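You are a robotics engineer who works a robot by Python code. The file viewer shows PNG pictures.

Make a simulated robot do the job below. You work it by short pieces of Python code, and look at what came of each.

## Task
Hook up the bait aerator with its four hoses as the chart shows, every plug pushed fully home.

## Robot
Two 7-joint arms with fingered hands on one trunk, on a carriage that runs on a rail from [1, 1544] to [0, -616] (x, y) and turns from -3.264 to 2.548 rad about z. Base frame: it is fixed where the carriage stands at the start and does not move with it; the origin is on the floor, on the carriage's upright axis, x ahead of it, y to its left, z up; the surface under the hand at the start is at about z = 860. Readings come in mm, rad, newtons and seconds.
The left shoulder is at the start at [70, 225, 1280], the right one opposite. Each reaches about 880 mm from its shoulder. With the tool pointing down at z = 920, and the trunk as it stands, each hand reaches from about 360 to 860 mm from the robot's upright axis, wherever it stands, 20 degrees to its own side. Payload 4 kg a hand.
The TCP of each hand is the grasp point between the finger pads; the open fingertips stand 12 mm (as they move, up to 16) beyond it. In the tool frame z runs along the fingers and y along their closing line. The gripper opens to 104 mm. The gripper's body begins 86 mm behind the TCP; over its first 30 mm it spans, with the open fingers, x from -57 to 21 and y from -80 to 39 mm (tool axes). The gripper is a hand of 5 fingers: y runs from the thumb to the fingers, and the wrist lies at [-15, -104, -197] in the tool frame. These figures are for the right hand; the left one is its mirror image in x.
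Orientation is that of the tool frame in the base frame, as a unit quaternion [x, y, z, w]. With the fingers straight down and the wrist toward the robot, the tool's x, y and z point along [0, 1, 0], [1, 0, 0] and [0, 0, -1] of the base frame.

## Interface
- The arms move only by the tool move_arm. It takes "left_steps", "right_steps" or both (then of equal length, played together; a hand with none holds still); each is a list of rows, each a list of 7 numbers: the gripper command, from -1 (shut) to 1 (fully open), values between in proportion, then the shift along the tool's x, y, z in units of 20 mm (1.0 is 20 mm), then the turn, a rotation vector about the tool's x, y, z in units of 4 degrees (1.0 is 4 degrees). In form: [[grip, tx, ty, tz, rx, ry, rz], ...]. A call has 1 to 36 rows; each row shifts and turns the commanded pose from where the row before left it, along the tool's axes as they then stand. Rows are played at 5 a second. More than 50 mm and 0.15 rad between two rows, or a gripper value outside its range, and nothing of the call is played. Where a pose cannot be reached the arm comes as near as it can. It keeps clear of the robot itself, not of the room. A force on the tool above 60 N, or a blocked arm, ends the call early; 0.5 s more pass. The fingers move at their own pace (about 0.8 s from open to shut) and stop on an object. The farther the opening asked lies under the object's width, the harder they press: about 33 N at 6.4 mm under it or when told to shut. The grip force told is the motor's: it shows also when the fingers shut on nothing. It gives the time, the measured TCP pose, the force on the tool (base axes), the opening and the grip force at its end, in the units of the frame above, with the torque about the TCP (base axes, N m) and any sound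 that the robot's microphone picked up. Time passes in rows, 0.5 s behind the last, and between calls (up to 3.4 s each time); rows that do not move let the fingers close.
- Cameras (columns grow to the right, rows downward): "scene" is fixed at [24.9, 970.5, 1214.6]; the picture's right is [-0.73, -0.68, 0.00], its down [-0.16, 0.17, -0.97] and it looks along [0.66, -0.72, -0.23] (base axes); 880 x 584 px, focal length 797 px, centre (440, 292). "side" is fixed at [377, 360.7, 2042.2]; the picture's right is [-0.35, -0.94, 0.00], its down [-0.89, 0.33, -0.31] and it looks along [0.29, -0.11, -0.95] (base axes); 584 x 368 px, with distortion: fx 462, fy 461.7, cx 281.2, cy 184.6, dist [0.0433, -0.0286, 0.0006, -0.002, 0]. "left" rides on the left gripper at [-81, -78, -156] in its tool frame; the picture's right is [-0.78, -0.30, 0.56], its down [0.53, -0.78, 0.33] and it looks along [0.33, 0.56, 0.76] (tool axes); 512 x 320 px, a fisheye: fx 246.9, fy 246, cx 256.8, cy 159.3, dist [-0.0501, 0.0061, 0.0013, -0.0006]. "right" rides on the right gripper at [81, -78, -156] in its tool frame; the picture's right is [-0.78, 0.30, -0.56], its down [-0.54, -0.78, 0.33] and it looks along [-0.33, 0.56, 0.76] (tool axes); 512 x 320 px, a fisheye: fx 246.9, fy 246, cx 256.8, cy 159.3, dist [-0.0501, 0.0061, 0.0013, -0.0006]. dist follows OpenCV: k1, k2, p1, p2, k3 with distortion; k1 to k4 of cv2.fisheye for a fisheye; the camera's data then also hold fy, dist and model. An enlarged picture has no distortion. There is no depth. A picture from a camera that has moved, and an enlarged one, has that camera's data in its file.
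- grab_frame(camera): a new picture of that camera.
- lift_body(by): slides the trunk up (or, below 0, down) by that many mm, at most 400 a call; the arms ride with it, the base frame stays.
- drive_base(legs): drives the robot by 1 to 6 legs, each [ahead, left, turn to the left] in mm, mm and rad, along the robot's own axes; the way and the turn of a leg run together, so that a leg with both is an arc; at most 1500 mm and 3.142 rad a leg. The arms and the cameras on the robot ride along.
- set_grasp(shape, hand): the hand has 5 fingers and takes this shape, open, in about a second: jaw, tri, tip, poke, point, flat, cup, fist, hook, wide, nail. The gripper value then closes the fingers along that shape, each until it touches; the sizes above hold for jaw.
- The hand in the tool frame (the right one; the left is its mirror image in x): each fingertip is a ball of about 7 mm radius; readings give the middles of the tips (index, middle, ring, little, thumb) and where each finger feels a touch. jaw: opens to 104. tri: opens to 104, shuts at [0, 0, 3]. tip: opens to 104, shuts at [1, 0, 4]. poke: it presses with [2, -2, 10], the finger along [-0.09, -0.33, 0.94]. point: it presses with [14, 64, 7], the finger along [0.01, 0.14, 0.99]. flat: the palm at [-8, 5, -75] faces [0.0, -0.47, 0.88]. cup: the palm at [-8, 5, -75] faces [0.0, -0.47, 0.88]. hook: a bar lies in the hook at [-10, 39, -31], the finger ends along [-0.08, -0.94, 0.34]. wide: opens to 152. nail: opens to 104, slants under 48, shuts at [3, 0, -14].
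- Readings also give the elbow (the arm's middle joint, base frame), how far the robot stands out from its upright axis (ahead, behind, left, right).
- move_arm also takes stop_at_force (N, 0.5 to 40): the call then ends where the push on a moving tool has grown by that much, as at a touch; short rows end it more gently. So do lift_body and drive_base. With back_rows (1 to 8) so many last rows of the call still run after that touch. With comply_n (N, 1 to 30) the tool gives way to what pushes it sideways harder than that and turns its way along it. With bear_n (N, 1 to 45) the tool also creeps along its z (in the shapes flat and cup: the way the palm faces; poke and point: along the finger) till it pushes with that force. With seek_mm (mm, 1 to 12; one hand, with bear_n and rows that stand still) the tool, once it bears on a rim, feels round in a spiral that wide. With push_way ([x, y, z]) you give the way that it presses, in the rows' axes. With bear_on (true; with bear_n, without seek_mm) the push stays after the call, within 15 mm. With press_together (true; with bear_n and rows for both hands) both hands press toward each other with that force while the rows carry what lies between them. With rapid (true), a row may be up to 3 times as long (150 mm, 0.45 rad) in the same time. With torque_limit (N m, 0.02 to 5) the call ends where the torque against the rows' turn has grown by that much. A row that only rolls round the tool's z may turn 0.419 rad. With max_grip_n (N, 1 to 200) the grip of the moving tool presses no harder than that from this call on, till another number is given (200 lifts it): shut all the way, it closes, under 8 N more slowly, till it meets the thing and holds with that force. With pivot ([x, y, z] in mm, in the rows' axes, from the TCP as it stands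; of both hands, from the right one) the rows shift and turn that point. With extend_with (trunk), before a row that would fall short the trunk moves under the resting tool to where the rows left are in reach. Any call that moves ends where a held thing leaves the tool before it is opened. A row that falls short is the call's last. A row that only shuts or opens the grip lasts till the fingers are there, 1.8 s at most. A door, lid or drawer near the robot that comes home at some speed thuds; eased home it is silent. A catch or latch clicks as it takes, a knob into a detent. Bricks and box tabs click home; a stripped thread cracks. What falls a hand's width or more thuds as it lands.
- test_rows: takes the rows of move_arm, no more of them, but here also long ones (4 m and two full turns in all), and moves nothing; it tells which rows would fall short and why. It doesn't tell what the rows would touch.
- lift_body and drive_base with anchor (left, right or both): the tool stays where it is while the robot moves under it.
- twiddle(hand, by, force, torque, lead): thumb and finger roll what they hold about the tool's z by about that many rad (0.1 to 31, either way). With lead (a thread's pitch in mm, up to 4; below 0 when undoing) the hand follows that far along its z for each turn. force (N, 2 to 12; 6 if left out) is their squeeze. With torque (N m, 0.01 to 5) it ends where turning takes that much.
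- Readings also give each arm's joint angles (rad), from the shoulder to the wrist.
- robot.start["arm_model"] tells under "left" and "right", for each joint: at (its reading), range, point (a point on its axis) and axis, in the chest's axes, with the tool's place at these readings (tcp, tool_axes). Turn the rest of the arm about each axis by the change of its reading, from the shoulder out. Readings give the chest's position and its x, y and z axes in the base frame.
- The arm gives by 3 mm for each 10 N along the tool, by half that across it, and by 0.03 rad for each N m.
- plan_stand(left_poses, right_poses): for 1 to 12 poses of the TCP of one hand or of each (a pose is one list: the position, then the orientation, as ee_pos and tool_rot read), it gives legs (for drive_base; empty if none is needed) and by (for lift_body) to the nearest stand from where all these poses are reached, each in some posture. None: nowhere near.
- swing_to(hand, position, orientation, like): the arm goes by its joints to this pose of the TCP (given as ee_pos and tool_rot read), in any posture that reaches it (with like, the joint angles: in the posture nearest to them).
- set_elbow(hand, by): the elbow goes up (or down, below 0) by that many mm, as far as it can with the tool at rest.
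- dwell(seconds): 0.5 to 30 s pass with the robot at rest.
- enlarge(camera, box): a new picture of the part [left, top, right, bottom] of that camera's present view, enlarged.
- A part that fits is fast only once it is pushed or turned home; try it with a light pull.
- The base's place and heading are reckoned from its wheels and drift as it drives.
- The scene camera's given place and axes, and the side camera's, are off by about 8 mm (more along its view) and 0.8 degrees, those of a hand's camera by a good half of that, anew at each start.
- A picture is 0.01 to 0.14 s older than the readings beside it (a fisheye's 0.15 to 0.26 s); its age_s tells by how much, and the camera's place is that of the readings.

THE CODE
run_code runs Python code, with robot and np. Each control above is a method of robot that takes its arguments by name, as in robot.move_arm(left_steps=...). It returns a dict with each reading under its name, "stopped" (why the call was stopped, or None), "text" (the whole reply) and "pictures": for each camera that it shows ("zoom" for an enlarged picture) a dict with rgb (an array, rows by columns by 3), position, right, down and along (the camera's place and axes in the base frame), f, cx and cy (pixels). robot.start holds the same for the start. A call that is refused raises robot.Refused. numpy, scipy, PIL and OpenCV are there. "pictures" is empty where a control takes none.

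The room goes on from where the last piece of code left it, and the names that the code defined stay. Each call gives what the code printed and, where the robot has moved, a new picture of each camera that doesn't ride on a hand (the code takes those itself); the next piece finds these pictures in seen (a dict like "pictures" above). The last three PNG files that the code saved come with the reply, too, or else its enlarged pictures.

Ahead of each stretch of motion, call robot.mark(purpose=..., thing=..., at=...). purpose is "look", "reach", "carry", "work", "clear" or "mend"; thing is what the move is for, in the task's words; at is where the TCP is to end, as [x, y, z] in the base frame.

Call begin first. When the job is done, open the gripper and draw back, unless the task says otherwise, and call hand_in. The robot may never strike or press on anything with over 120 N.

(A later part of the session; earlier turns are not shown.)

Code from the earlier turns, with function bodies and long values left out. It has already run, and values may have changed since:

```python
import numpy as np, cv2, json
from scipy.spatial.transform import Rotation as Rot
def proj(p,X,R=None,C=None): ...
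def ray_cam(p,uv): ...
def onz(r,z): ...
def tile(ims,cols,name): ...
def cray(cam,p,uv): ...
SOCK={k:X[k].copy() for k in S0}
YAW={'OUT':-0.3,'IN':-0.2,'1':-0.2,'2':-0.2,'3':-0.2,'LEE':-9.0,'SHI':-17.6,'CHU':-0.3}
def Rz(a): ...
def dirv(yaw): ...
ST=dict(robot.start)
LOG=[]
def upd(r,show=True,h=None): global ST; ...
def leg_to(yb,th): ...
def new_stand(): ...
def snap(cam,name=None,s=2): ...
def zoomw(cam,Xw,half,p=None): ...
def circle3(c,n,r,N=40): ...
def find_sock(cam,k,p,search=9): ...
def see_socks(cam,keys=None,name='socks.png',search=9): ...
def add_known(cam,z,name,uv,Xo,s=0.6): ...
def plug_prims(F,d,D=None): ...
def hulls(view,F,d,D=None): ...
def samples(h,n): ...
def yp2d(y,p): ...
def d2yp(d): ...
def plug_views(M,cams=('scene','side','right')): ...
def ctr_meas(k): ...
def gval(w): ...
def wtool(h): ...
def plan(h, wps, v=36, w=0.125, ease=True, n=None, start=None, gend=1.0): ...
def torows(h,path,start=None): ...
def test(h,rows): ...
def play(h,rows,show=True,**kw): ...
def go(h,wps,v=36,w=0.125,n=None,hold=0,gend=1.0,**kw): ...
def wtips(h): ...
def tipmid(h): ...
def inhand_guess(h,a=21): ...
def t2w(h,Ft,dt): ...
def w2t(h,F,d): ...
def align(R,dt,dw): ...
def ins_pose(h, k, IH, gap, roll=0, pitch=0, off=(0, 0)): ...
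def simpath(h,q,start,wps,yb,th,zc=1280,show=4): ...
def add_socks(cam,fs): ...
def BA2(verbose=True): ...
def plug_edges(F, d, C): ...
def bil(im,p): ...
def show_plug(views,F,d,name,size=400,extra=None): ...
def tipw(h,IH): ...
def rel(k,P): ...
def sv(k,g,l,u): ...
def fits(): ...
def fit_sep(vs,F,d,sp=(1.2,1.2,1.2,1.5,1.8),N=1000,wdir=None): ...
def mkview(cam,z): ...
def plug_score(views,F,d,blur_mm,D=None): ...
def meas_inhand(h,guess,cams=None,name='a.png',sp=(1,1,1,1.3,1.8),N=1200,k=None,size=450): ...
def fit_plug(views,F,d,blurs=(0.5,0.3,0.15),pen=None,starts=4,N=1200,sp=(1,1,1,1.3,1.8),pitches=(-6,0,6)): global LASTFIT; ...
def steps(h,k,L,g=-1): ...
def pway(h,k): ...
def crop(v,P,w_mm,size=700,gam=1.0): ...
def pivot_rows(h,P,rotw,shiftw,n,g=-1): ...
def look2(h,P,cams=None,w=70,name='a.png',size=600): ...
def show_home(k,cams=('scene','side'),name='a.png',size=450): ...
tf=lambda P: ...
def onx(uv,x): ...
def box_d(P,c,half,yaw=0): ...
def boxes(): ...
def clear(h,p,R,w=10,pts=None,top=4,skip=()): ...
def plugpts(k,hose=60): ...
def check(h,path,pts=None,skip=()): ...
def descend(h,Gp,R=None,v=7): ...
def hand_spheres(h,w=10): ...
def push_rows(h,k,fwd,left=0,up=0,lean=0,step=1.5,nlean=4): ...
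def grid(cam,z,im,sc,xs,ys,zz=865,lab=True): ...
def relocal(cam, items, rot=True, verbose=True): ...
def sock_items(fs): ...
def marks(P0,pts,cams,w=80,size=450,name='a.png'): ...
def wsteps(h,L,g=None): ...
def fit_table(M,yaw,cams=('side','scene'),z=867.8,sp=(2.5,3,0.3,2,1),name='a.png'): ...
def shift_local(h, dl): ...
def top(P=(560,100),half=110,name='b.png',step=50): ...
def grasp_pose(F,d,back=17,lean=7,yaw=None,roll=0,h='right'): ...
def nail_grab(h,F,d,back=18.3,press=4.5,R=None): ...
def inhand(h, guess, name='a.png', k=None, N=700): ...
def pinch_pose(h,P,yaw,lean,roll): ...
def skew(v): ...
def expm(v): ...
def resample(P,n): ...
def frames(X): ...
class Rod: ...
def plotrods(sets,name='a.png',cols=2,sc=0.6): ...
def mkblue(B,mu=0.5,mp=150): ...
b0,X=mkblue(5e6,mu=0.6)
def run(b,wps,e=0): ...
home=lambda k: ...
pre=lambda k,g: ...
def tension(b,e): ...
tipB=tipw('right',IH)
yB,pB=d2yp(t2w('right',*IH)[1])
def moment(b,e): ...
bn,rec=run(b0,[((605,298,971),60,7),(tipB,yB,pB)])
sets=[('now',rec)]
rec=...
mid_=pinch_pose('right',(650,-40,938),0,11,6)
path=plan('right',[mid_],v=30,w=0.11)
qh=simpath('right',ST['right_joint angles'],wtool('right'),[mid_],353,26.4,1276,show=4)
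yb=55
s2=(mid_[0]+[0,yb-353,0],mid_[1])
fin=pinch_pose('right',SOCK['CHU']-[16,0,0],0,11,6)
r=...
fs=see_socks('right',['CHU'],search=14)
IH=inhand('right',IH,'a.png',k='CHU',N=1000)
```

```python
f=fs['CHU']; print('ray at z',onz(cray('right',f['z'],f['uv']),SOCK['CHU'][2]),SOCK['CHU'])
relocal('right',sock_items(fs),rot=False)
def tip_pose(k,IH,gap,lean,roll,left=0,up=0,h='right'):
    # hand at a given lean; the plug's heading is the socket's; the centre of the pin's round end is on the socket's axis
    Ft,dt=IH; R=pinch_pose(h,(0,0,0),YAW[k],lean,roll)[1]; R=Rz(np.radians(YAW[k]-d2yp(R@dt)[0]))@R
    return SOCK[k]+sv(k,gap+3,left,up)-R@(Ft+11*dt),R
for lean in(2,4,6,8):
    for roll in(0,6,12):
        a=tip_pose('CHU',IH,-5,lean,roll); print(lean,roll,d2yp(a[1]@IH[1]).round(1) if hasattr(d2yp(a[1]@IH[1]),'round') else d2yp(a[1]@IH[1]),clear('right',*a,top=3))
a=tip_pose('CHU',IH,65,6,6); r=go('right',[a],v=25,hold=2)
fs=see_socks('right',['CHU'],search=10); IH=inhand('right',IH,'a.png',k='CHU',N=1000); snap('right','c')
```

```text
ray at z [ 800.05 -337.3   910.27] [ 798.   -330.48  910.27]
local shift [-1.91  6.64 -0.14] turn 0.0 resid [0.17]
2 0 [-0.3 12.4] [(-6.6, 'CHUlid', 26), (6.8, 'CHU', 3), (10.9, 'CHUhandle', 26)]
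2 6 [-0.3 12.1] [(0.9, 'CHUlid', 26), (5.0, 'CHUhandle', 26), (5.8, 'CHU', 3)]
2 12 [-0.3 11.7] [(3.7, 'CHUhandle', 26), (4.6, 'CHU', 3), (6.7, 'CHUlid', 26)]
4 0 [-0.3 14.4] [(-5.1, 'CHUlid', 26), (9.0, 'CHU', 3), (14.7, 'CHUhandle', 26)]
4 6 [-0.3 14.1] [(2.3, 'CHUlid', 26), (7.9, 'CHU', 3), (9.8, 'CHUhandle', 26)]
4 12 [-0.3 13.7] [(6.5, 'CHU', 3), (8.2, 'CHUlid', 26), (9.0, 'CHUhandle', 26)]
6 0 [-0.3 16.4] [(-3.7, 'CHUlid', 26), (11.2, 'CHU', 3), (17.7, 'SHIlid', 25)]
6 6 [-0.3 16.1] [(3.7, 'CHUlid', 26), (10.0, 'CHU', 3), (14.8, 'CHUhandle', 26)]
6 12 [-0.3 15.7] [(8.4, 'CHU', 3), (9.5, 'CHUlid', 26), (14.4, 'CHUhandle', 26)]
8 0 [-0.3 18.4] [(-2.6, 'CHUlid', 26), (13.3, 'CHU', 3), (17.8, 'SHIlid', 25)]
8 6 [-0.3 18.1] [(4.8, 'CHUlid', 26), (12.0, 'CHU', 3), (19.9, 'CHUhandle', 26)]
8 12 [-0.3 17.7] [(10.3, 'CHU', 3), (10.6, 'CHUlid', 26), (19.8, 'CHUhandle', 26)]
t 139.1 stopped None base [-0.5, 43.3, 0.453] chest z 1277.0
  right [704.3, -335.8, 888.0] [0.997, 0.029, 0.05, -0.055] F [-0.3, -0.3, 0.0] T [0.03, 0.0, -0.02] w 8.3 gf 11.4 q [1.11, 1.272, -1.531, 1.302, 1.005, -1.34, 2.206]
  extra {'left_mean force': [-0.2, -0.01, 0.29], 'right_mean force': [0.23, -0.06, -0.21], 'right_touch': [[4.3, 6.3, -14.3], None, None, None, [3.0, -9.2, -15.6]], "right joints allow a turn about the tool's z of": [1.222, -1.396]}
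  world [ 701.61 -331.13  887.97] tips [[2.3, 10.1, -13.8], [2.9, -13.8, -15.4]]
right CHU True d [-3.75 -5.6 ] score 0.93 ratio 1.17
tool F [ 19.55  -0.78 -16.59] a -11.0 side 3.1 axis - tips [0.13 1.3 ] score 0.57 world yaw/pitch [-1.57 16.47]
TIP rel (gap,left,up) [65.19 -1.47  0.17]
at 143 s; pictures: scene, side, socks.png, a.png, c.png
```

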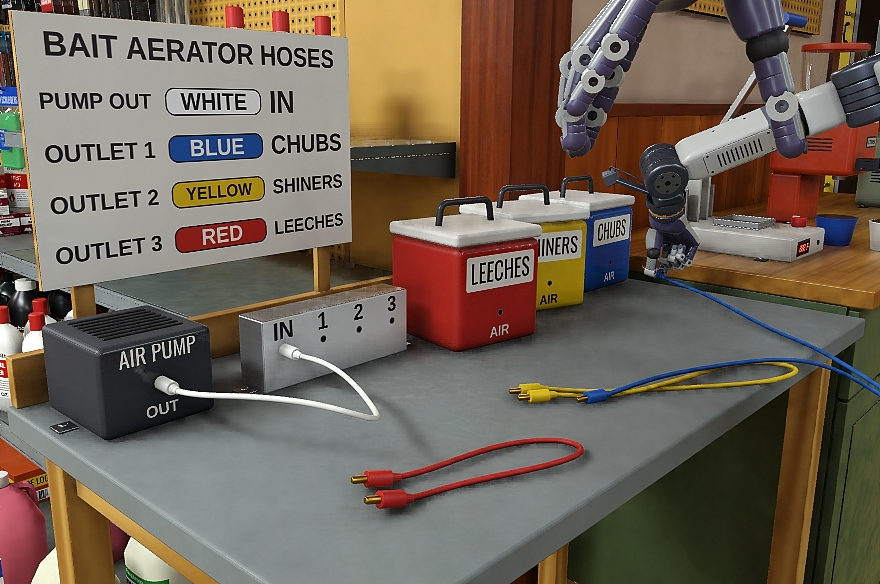

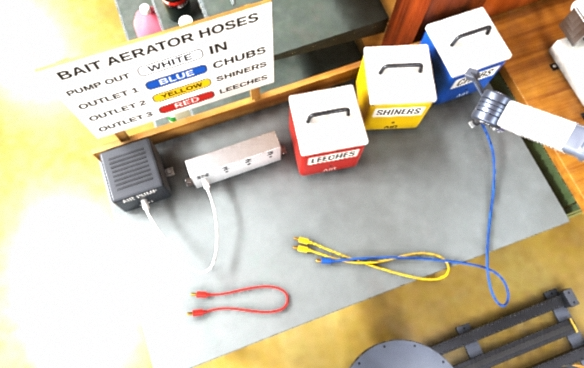

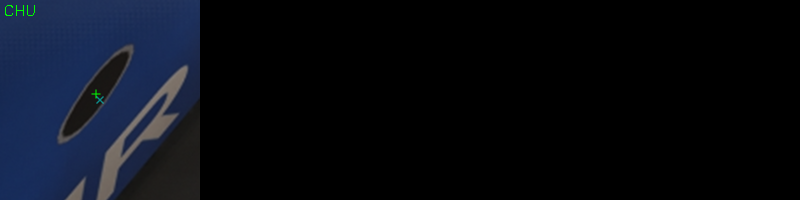

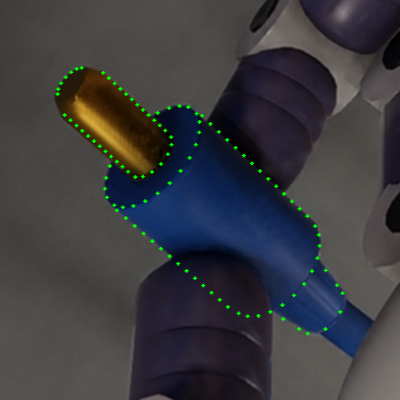

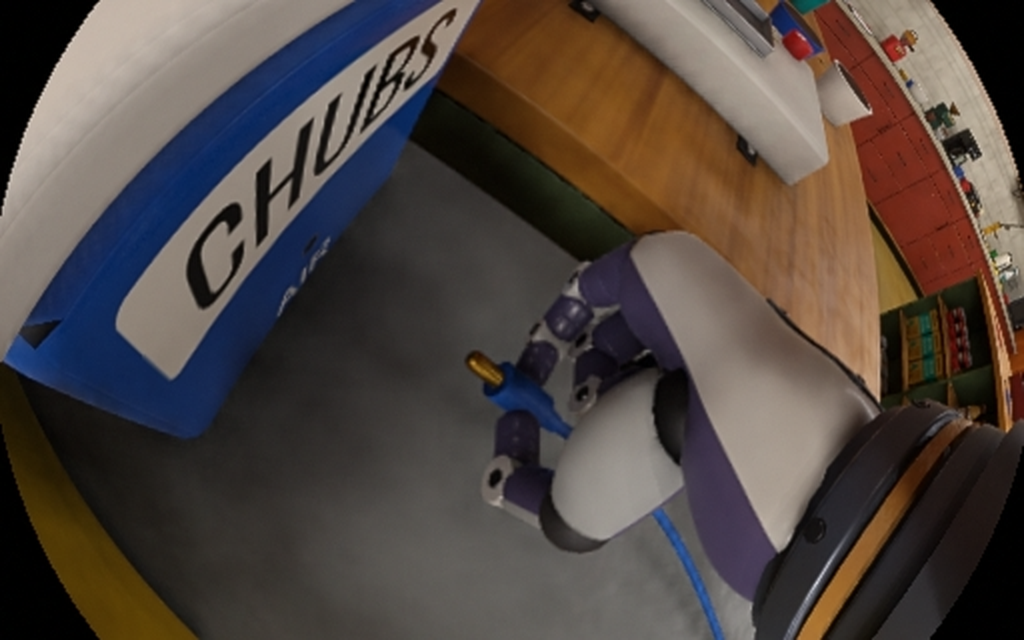

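```python
relocal('right',sock_items(fs),rot=False)
a=tip_pose('CHU',IH,7,5,10); check('right',plan('right',[a],v=20))
r=go('right',[a],v=20,hold=2)
IH=inhand('right',IH,'a.png',k='CHU',N=1000)
IHs=meas_inhand('right',IH,name='b.png',k='CHU')
vs=look2('right',SOCK['CHU']+sv('CHU',10,0,60),cams=('scene','side'),w=330,name='c.png',size=700)
```

```text
local shift [-0.48  0.23  0.03] turn 0.0 resid [0.01]
min clearance (6.5, 'CHUlid', 26) row 2 of 5
t 148.1 stopped None base [-0.5, 43.3, 0.453] chest z 1277.0
  right [763.1, -335.6, 887.4] [0.994, 0.047, 0.039, -0.087] F [0.1, -0.1, 0.3] T [0.02, 0.01, -0.01] w 7.1 gf 12.0 q [1.136, 1.112, -1.477, 0.951, 1.084, -1.272, 1.946]
  extra {'left_mean force': [0.15, -0.07, -0.01], 'right_mean force': [-0.21, 0.03, -0.54], 'right_touch': [[4.0, 5.6, -14.1], None, None, None, [3.5, -9.0, -13.8]], "right joints allow a turn about the tool's z of": [0.524, -1.222]}
  world [ 759.94 -330.82  887.4 ] tips [[3.2, 10.1, -13.2], [3.1, -14.5, -14.1]]
tool F [ 14.16  -0.98 -18.4 ] a -12.9 side 6.6 axis - tips [-0.09 -2.22] score 0.03 world yaw/pitch [-4.19 16.34]
TIP rel (gap,left,up) [11.98 -2.48  0.51]
world F [ 773.64 -331.33  903.49] yaw/pitch [-15.79   6.03] score 0.174 | tool F [ 14.94  -0.88 -14.94] a -5.1 side 20.0
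    [(-0.174, [764.1, -328.6, 902.4], [-15.8, 6.0]), (-0.173, [763.1, -327.6, 903.5], [-14.6, 10.2]), (-0.172, [763.7, -328.8, 903.1], [-14.6, 10.5]), (-0.159, [765.2, -328.4, 903.7], [-12.3, 10.9])]
TIP rel (gap,left,up) [10.93 -4.7  -5.31] pinch rel [36.1  -0.52 -8.83]
at 155 s; pictures: scene, side, a.png, b.png, c.png
```

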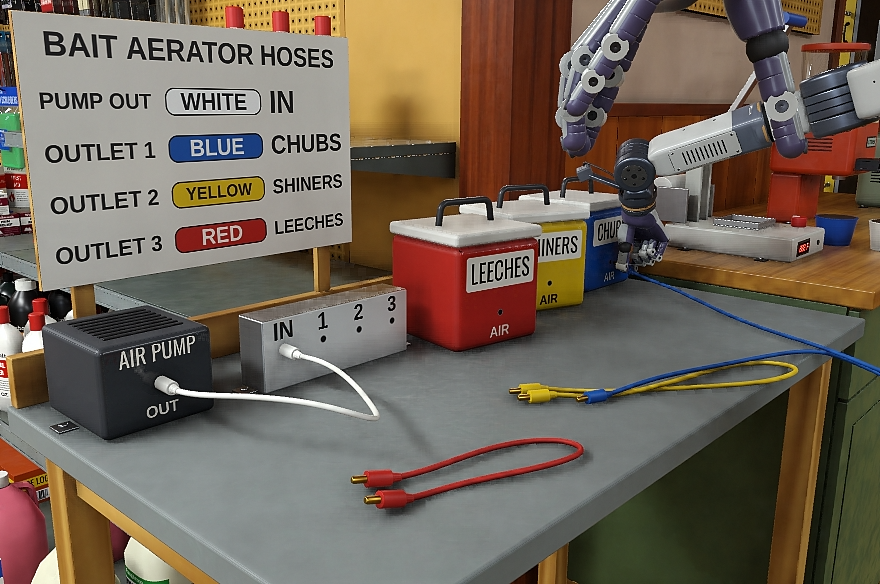

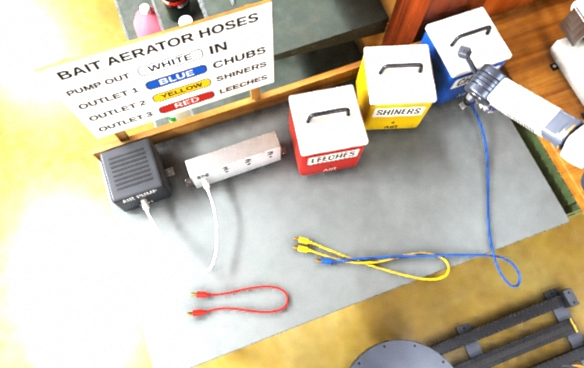

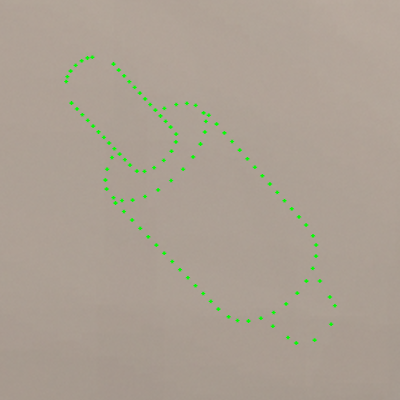

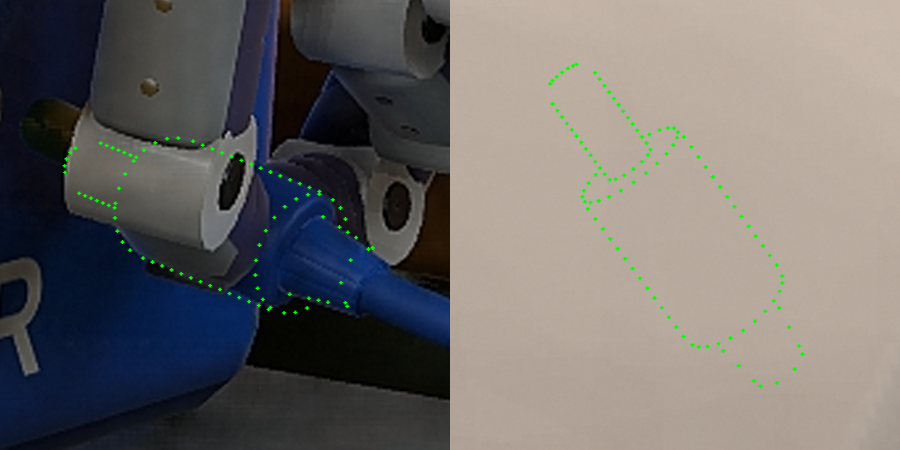

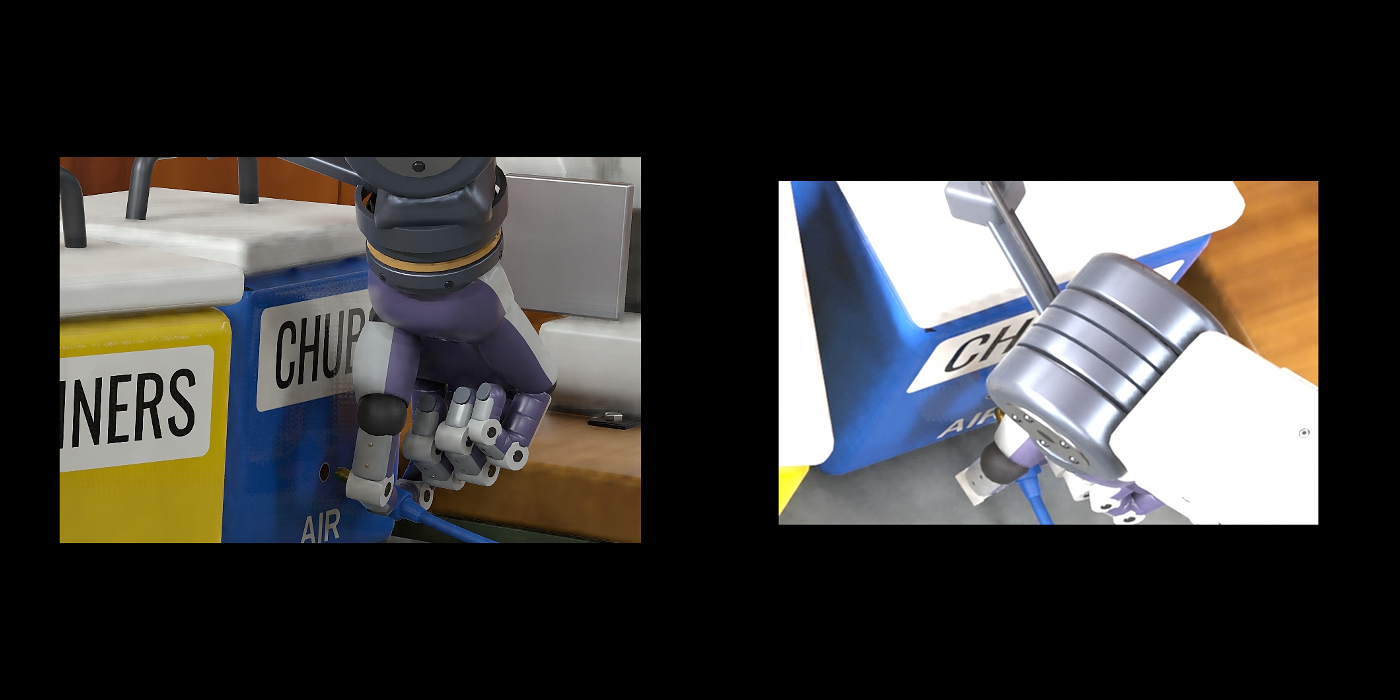

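```python
def mkIH(F,a,side):
    a,s=np.radians([a,side]); return np.array(F,float),np.array([np.cos(a)*np.cos(s),np.sin(s),np.sin(a)*np.cos(s)])
IH=mkIH((19.55,-0.78,-16.59),-11.0,3.1); F,d=t2w('right',*IH); print(rel('CHU',F+14*d),d2yp(d))
def closeup(k,IH,cams=('scene','side'),w=56,size=800,gam=(0.55,0.9),name='a.png',g=12,over=True):
    P=SOCK[k]+sv(k,g,0,0); vs=plug_views(P,cams); ims=[]; F,d=t2w('right',*IH); backs=[]
    for v,ga in zip(vs,gam):
        im,back=crop(v,P,w,size,ga); im=np.ascontiguousarray(im); backs.append(back); c=proj(v[0],P,v[1],v[2])[0]; sc=size/(w*v[0]['f']/((P-v[2])@v[1])[2]); U=lambda X:(proj(v[0],X,v[1],v[2])-c)*sc+size/2
        if over:
            for X,col in [(circle3(SOCK[k],dirv(YAW[k]),3.7),(255,0,255)),(circle3(F+12.5*d,d,3.25),(0,255,0)),(circle3(F+14*d,d,2.2),(0,255,0)),(circle3(F-24*d,d,7.5),(0,255,0)),(circle3(F-34*d,d,3.8),(0,255,0)),(circle3(F,d,7.5),(0,255,255))]:
                for u in U(X): cv2.circle(im,(int(round(u[0])),int(round(u[1]))),1,col,-1)
        ims.append(im)
    tile(ims,len(ims),name); return vs,backs
vs,backs=closeup('CHU',IH,w=80,g=22); vs2,_=closeup('CHU',IH,w=40,g=6,name='b.png',over=False)
```

```text
[ 6.37 -0.94 -1.11] [-0.22 15.19]
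at 159 s; pictures: a.png, b.png
```

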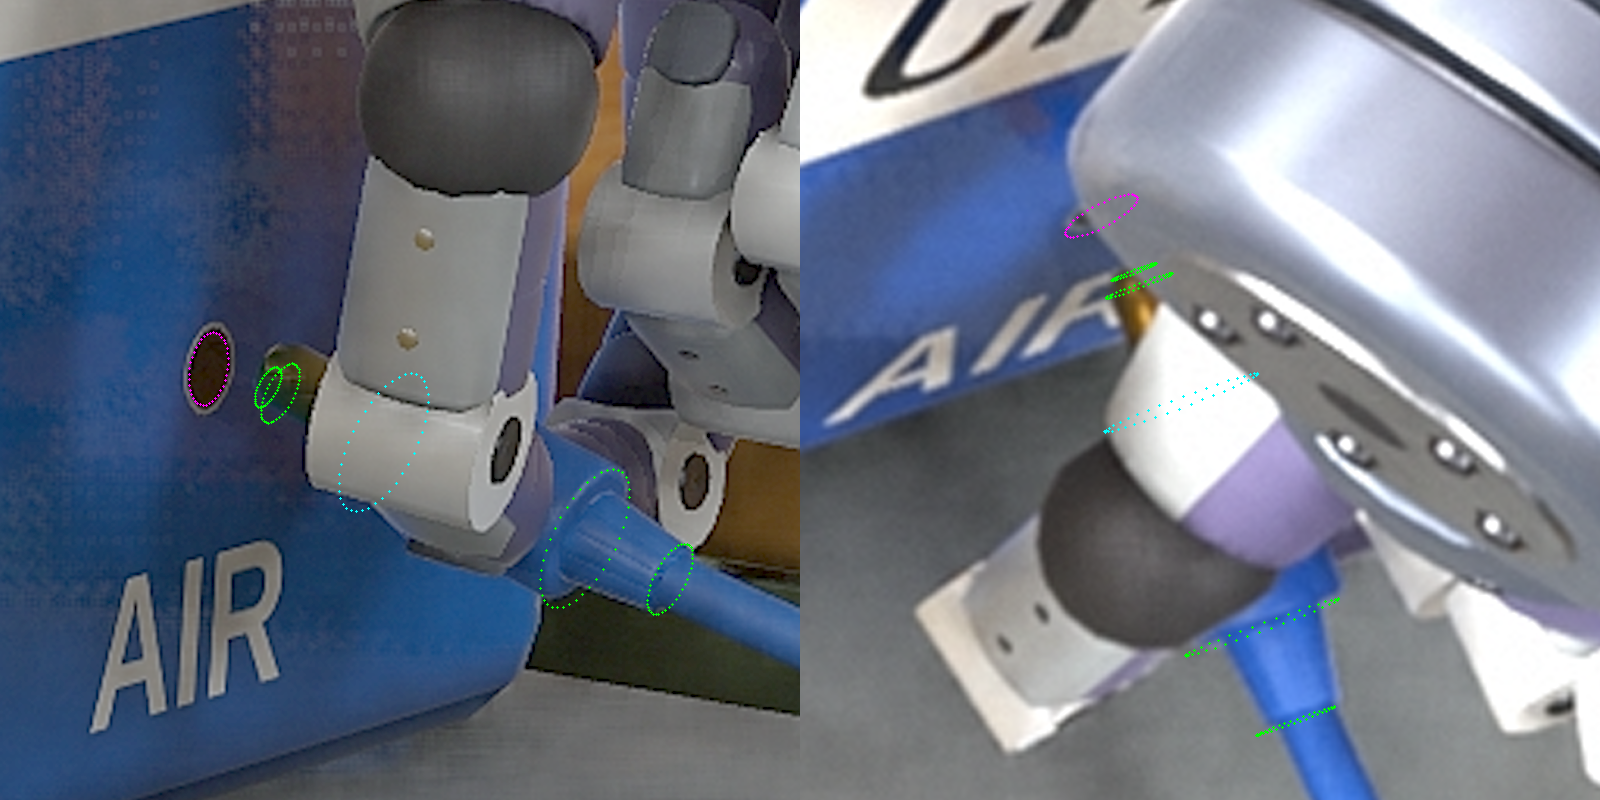

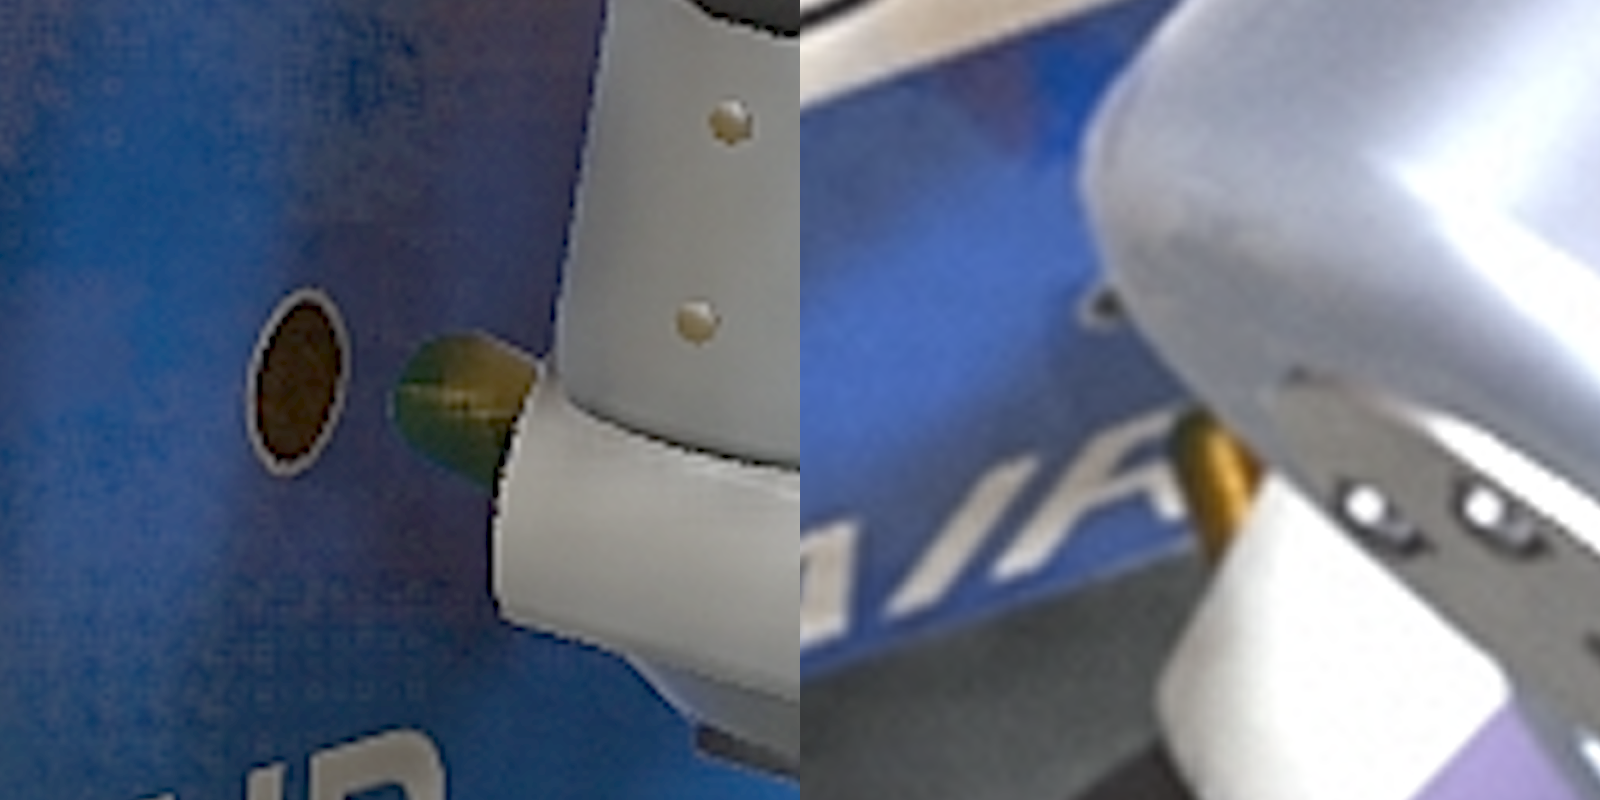

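```python
def tri2(vs,backs,uvs):
    A=np.zeros((3,3)); b=np.zeros(3); rs=[]
    for v,bk,uv in zip(vs,backs,uvs):
        dd=v[1]@ray_cam(v[0],bk(uv)); dd/=np.linalg.norm(dd); Pm=np.eye(3)-np.outer(dd,dd); A+=Pm; b+=Pm@v[2]; rs.append((Pm,v[2]))
    X=np.linalg.solve(A,b); return X,[round(float(np.linalg.norm(Pm@(X-C))),2) for Pm,C in rs]
vs2,bk2=closeup('CHU',IH,w=40,g=6,name='b.png',over=True)
X,e=tri2(vs2,bk2,[(458,400),(437,449)]); print('pin ball',rel('CHU',X),e, 'model',rel('CHU',F+11*d))
X,e=tri2(vs,backs,[(668,578),(497,716)]); print('tail',rel('CHU',X),e,'model',rel('CHU',F-34*d)); print('pinch',rel('CHU',tipmid('right')))
```

```text
pin ball [ 9.21 -0.21  0.44] [0.05, 0.05] model [ 9.27 -0.95 -1.89]
tail [ 52.25  -1.44 -13.73] [0.01, 0.01] model [ 52.69  -1.01 -13.68]
pinch [36.1  -0.52 -8.83]
at 162 s; pictures: b.png
```

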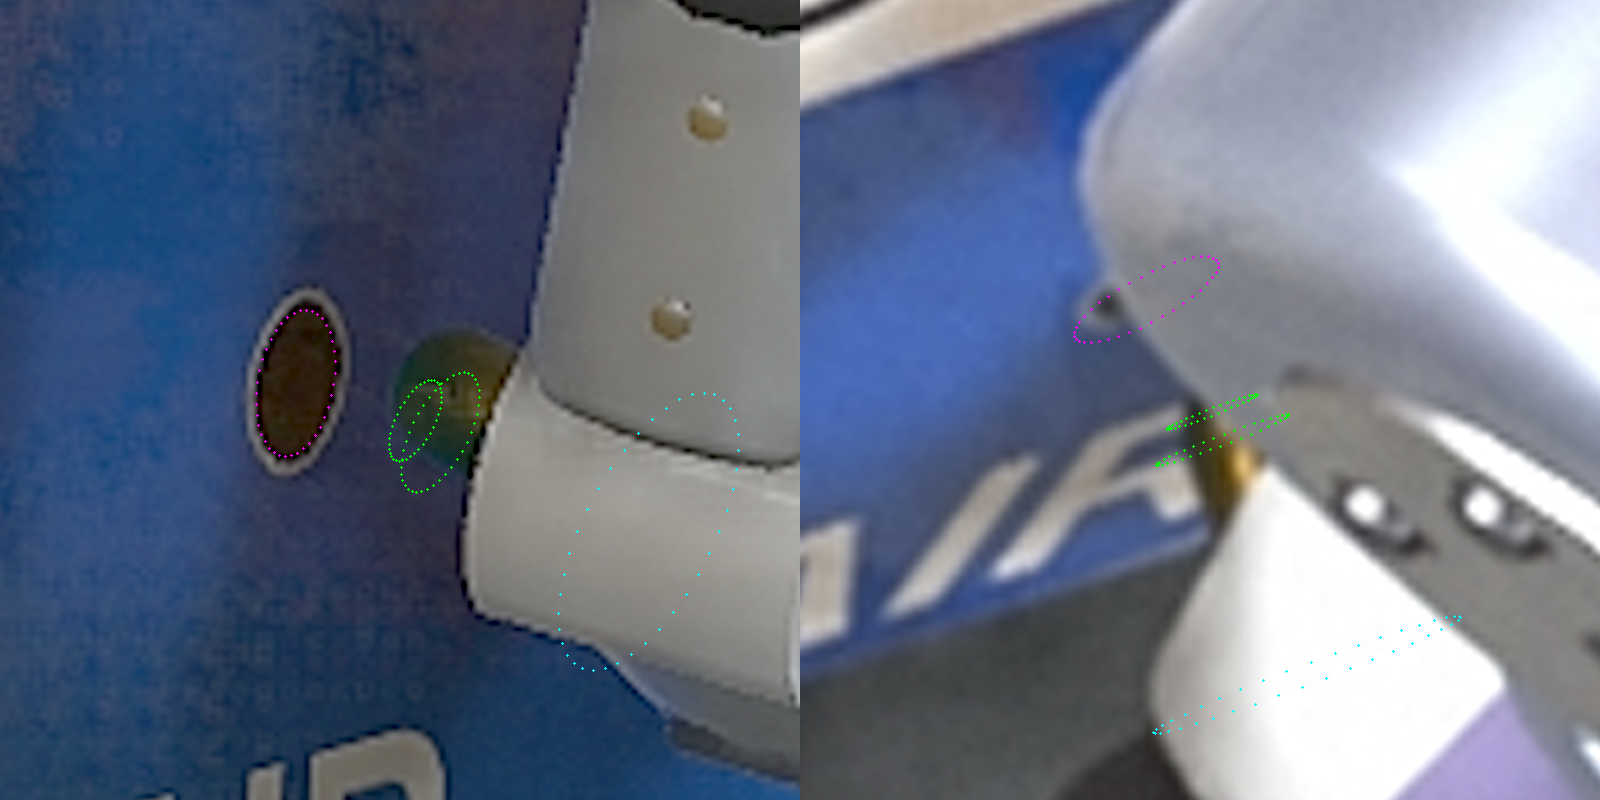

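```python
robot.mark(purpose='work',thing='push the blue plug into CHUBS',at=[float(v) for v in wtool('right')[0]+sv('CHU',-21,0,9)])
L=[(2.2,0.3,-0.3),(2.2,0.3,-0.3),(2,0,0),(1.5,0,0),(1.3,0,0),(1.2,0,0.3)]+[(0.4,0,1.5)]*6
r=play('right',steps('right','CHU',L)+[[-1,0,0,0,0,0,0]]*2,stop_at_force=5.5)
print('pinch',rel('CHU',tipmid('right')))
vs,backs=closeup('CHU',IH,w=80,g=15,over=False)
```

```text
t 165.6 stopped stopped in row 13 (right hand): the force on the tool changed by as much as was asked; the commanded pose now lies on the row's line, as far along as the tool got base [-0.5, 43.3, 0.453] chest z 1277.0
  right [773.7, -334.2, 892.8] [0.994, 0.046, 0.037, -0.088] F [0.2, -0.6, -3.4] T [-0.01, 0.06, -0.04] w 7.1 gf 26.0 q [1.152, 1.073, -1.463, 0.873, 1.086, -1.281, 1.899]
  extra {'right_touch': [[4.0, 6.1, -14.0], None, None, None, [3.4, -9.0, -15.1]], "right joints allow a turn about the tool's z of": [0.349, -1.222], 'stopped in row 13 (right hand)': "the force on the tool changed by as much as was asked; the commanded pose now lies on the row's line, as far along as the tool got"}
  world [ 770.54 -329.45  892.8 ] tips [[3.2, 10.1, -13.2], [3.1, -13.1, -15.2]]
pinch [25.41  0.1  -3.02]
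at 166 s; pictures: scene, side, a.png
```

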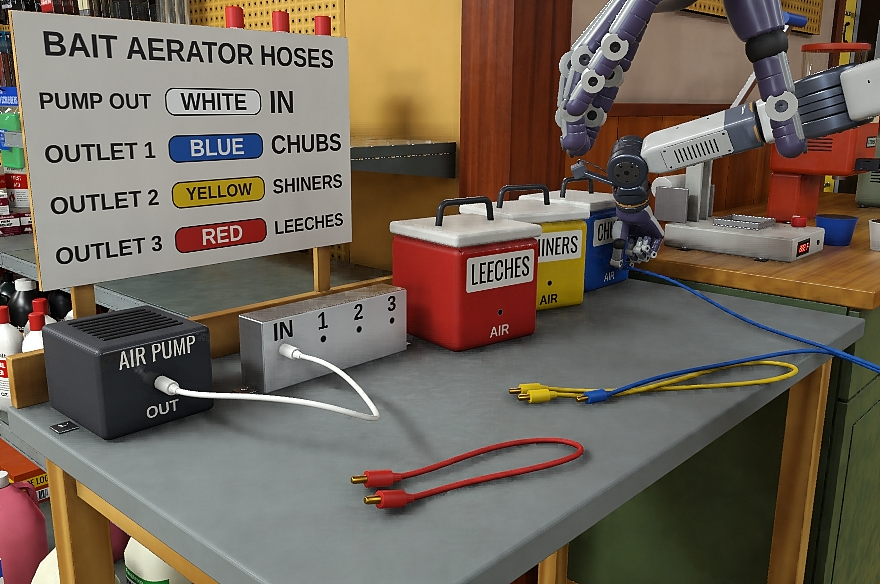

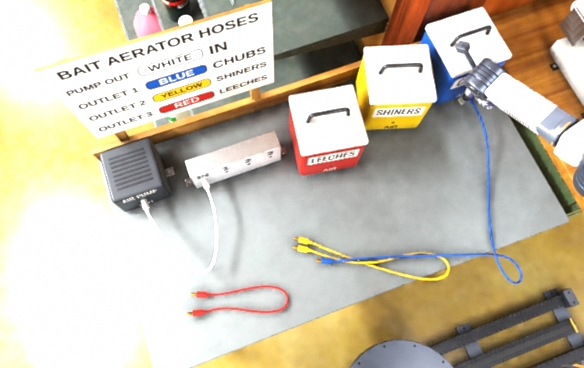

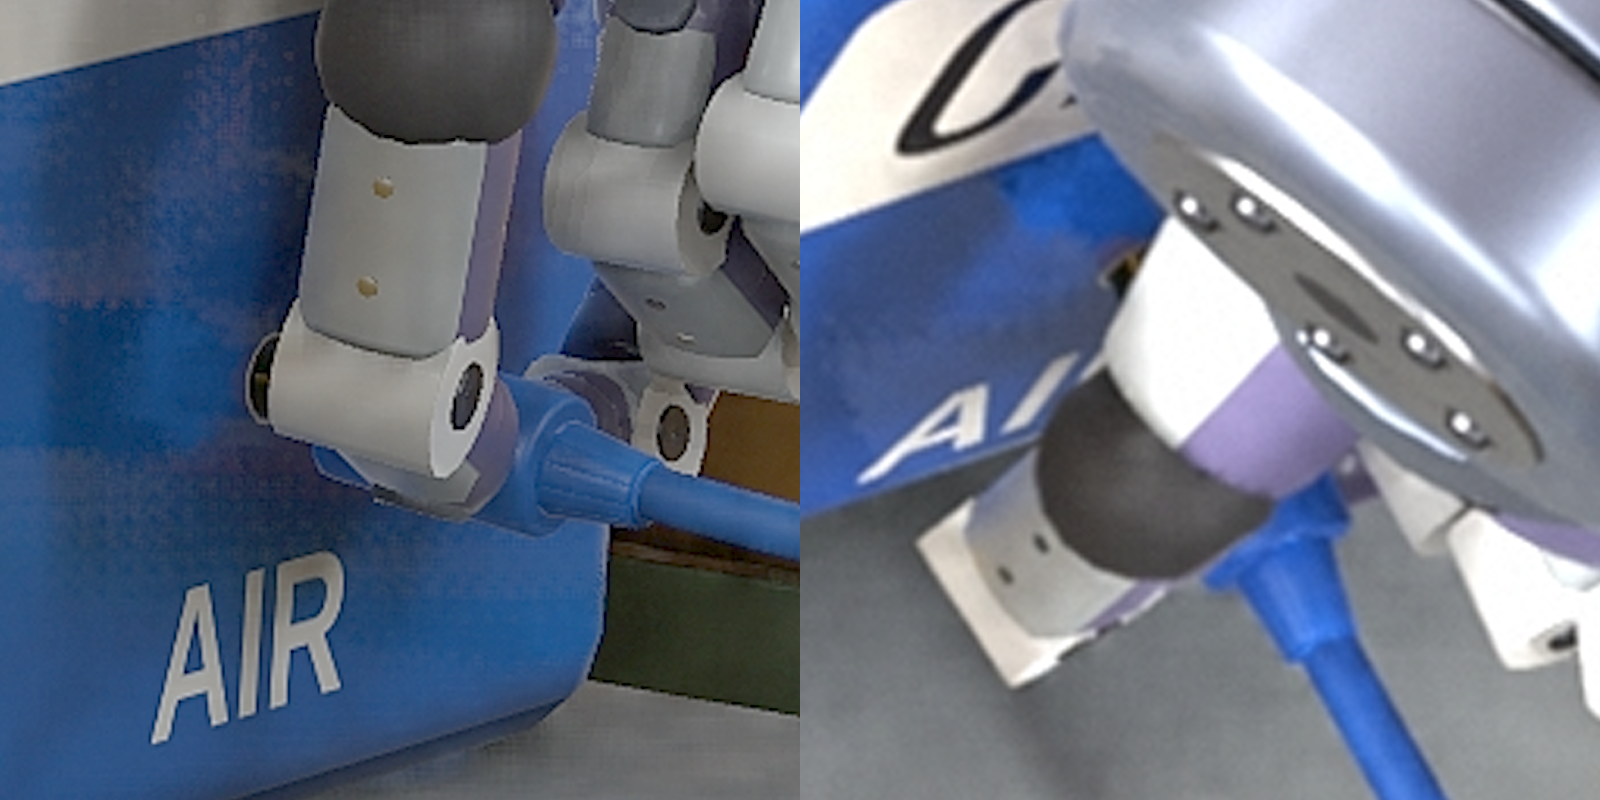

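```python
X,e=tri2(vs,backs,[(642,495),(522,648)]); print('tail',rel('CHU',X),e)
rows=push_rows('right','CHU',13,left=-0.3,up=3.2,lean=5,step=1.3,nlean=5)
r=play('right',rows,stop_at_force=17)
print('pinch',rel('CHU',tipmid('right')))
vs,backs=closeup('CHU',IH,w=80,g=15,over=False); fs2=see_socks('scene',['SHI'],name=None)
```

```text
tail [41.6  -2.47 -6.07] [0.29, 0.29]
t 167.9 stopped None base [-0.5, 43.3, 0.453] chest z 1276.8
  right [780.8, -336.9, 896.4] [0.992, 0.048, 0.077, -0.083] F [-16.2, -0.1, -4.6] T [0.03, -0.17, -0.08] w 7.0 gf 25.8 q [1.136, 1.096, -1.456, 0.916, 1.04, -1.222, 1.974]
  extra {'right_touch': [[4.3, 5.5, -13.3], None, None, None, [-0.1, -8.3, -14.2]], "right joints allow a turn about the tool's z of": [0.524, -1.222]}
  world [ 777.63 -332.16  896.4 ] tips [[3.2, 10.1, -13.2], [0.4, -13.0, -15.5]]
pinch [20.82 -2.69  0.63]
scene SHI True d [ 0.08 -0.19] score 1.54 ratio 1.28
at 168 s; pictures: scene, side, a.png
```

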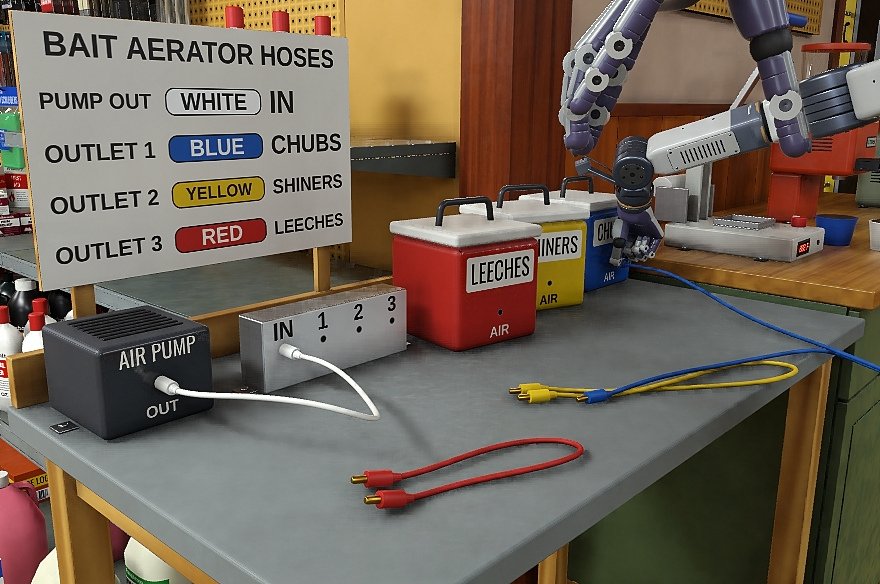

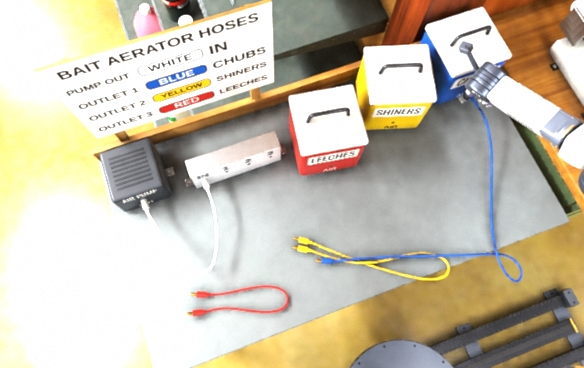

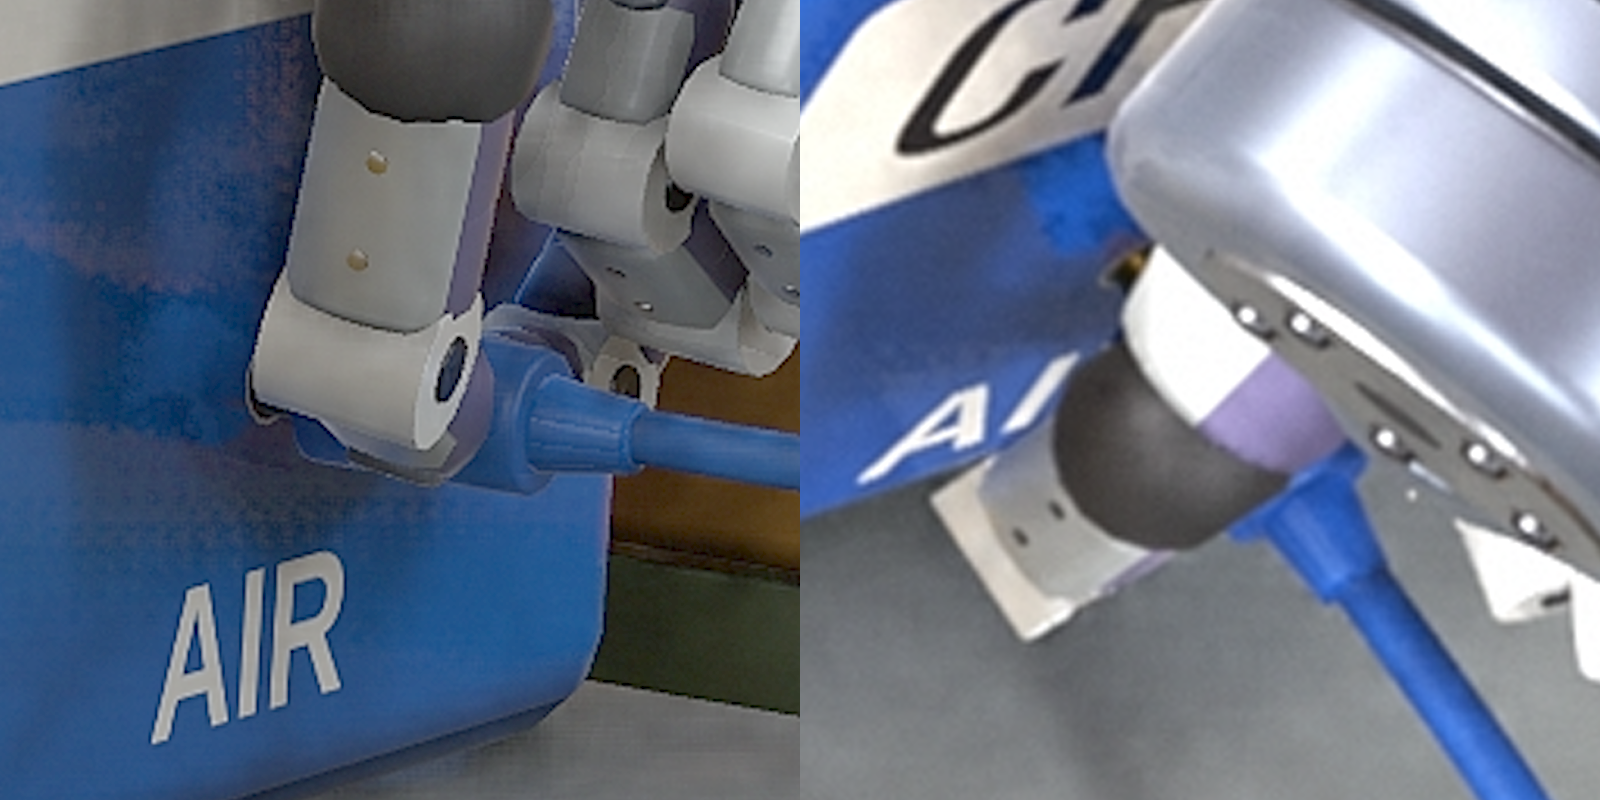

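```python
X,e=tri2(vs,backs,[(638,436),(562,585)]); print('tail',rel('CHU',X),e)
for l in LOG:
    if l.get('heard') or ('right_ft_force' in l and abs(l['right_ft_force'][0])>6): print(l['time_s'],l['right_ee_pos'],l['right_ft_force'],l['right_torque'],l['right_grip_force'],l.get('heard'),np.array(l['right_fingertips'])[[0,4]].tolist())
```

```text
tail [38.4  -6.44 -1.15] [0.21, 0.21]
44.3 [787.9, 572.4, 912.6] [-15.8, 0.4, -0.7] [-0.03, 0.09, -0.01] 33.0 snap [[0.9, 11.3, 3.7], [-1.2, -12.9, 0.6]]
78.0 [787.3, 413.2, 894.7] [-12.8, -1.1, -1.1] [0.01, -0.17, -0.13] 28.3 snap [[4.3, 9.1, -13.0], [0.1, -13.2, -15.1]]
167.9 [780.8, -336.9, 896.4] [-16.2, -0.1, -4.6] [0.03, -0.17, -0.08] 25.8 None [[3.2, 10.1, -13.2], [0.4, -13.0, -15.5]]
at 168 s; pictures: none, as the robot has not moved
```

```python
L=[(0,1.3,0),(0.2,1.3,0),(0.5,1.2,0),(0.8,0.5,0),(1,0.2,0),(1,0.2,0),(1,0,0)]
r=play('right',steps('right','CHU',L),stop_at_force=6)
print('pinch',rel('CHU',tipmid('right')))
vs,backs=closeup('CHU',IH,w=80,g=15,over=False)
```

```text
t 169.8 stopped None base [-0.5, 43.3, 0.453] chest z 1277.3
  right [786.7, -335.0, 896.5] [0.993, 0.046, 0.077, -0.082] F [-12.0, -4.5, -3.6] T [0.08, -0.07, -0.1] w 7.2 gf 26.1 q [1.141, 1.075, -1.45, 0.888, 1.037, -1.225, 1.965]
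  extra {'right_touch': [[3.9, 6.9, -13.2], None, None, None, [0.6, -7.6, -14.9]], "right joints allow a turn about the tool's z of": [0.349, -1.222], 'heard': 'snap'}
  world [ 783.54 -330.27  896.5 ] tips [[3.2, 10.1, -13.2], [1.7, -13.2, -14.5]]
pinch [14.22 -0.51  0.36]
at 170 s; pictures: scene, side, a.png
```

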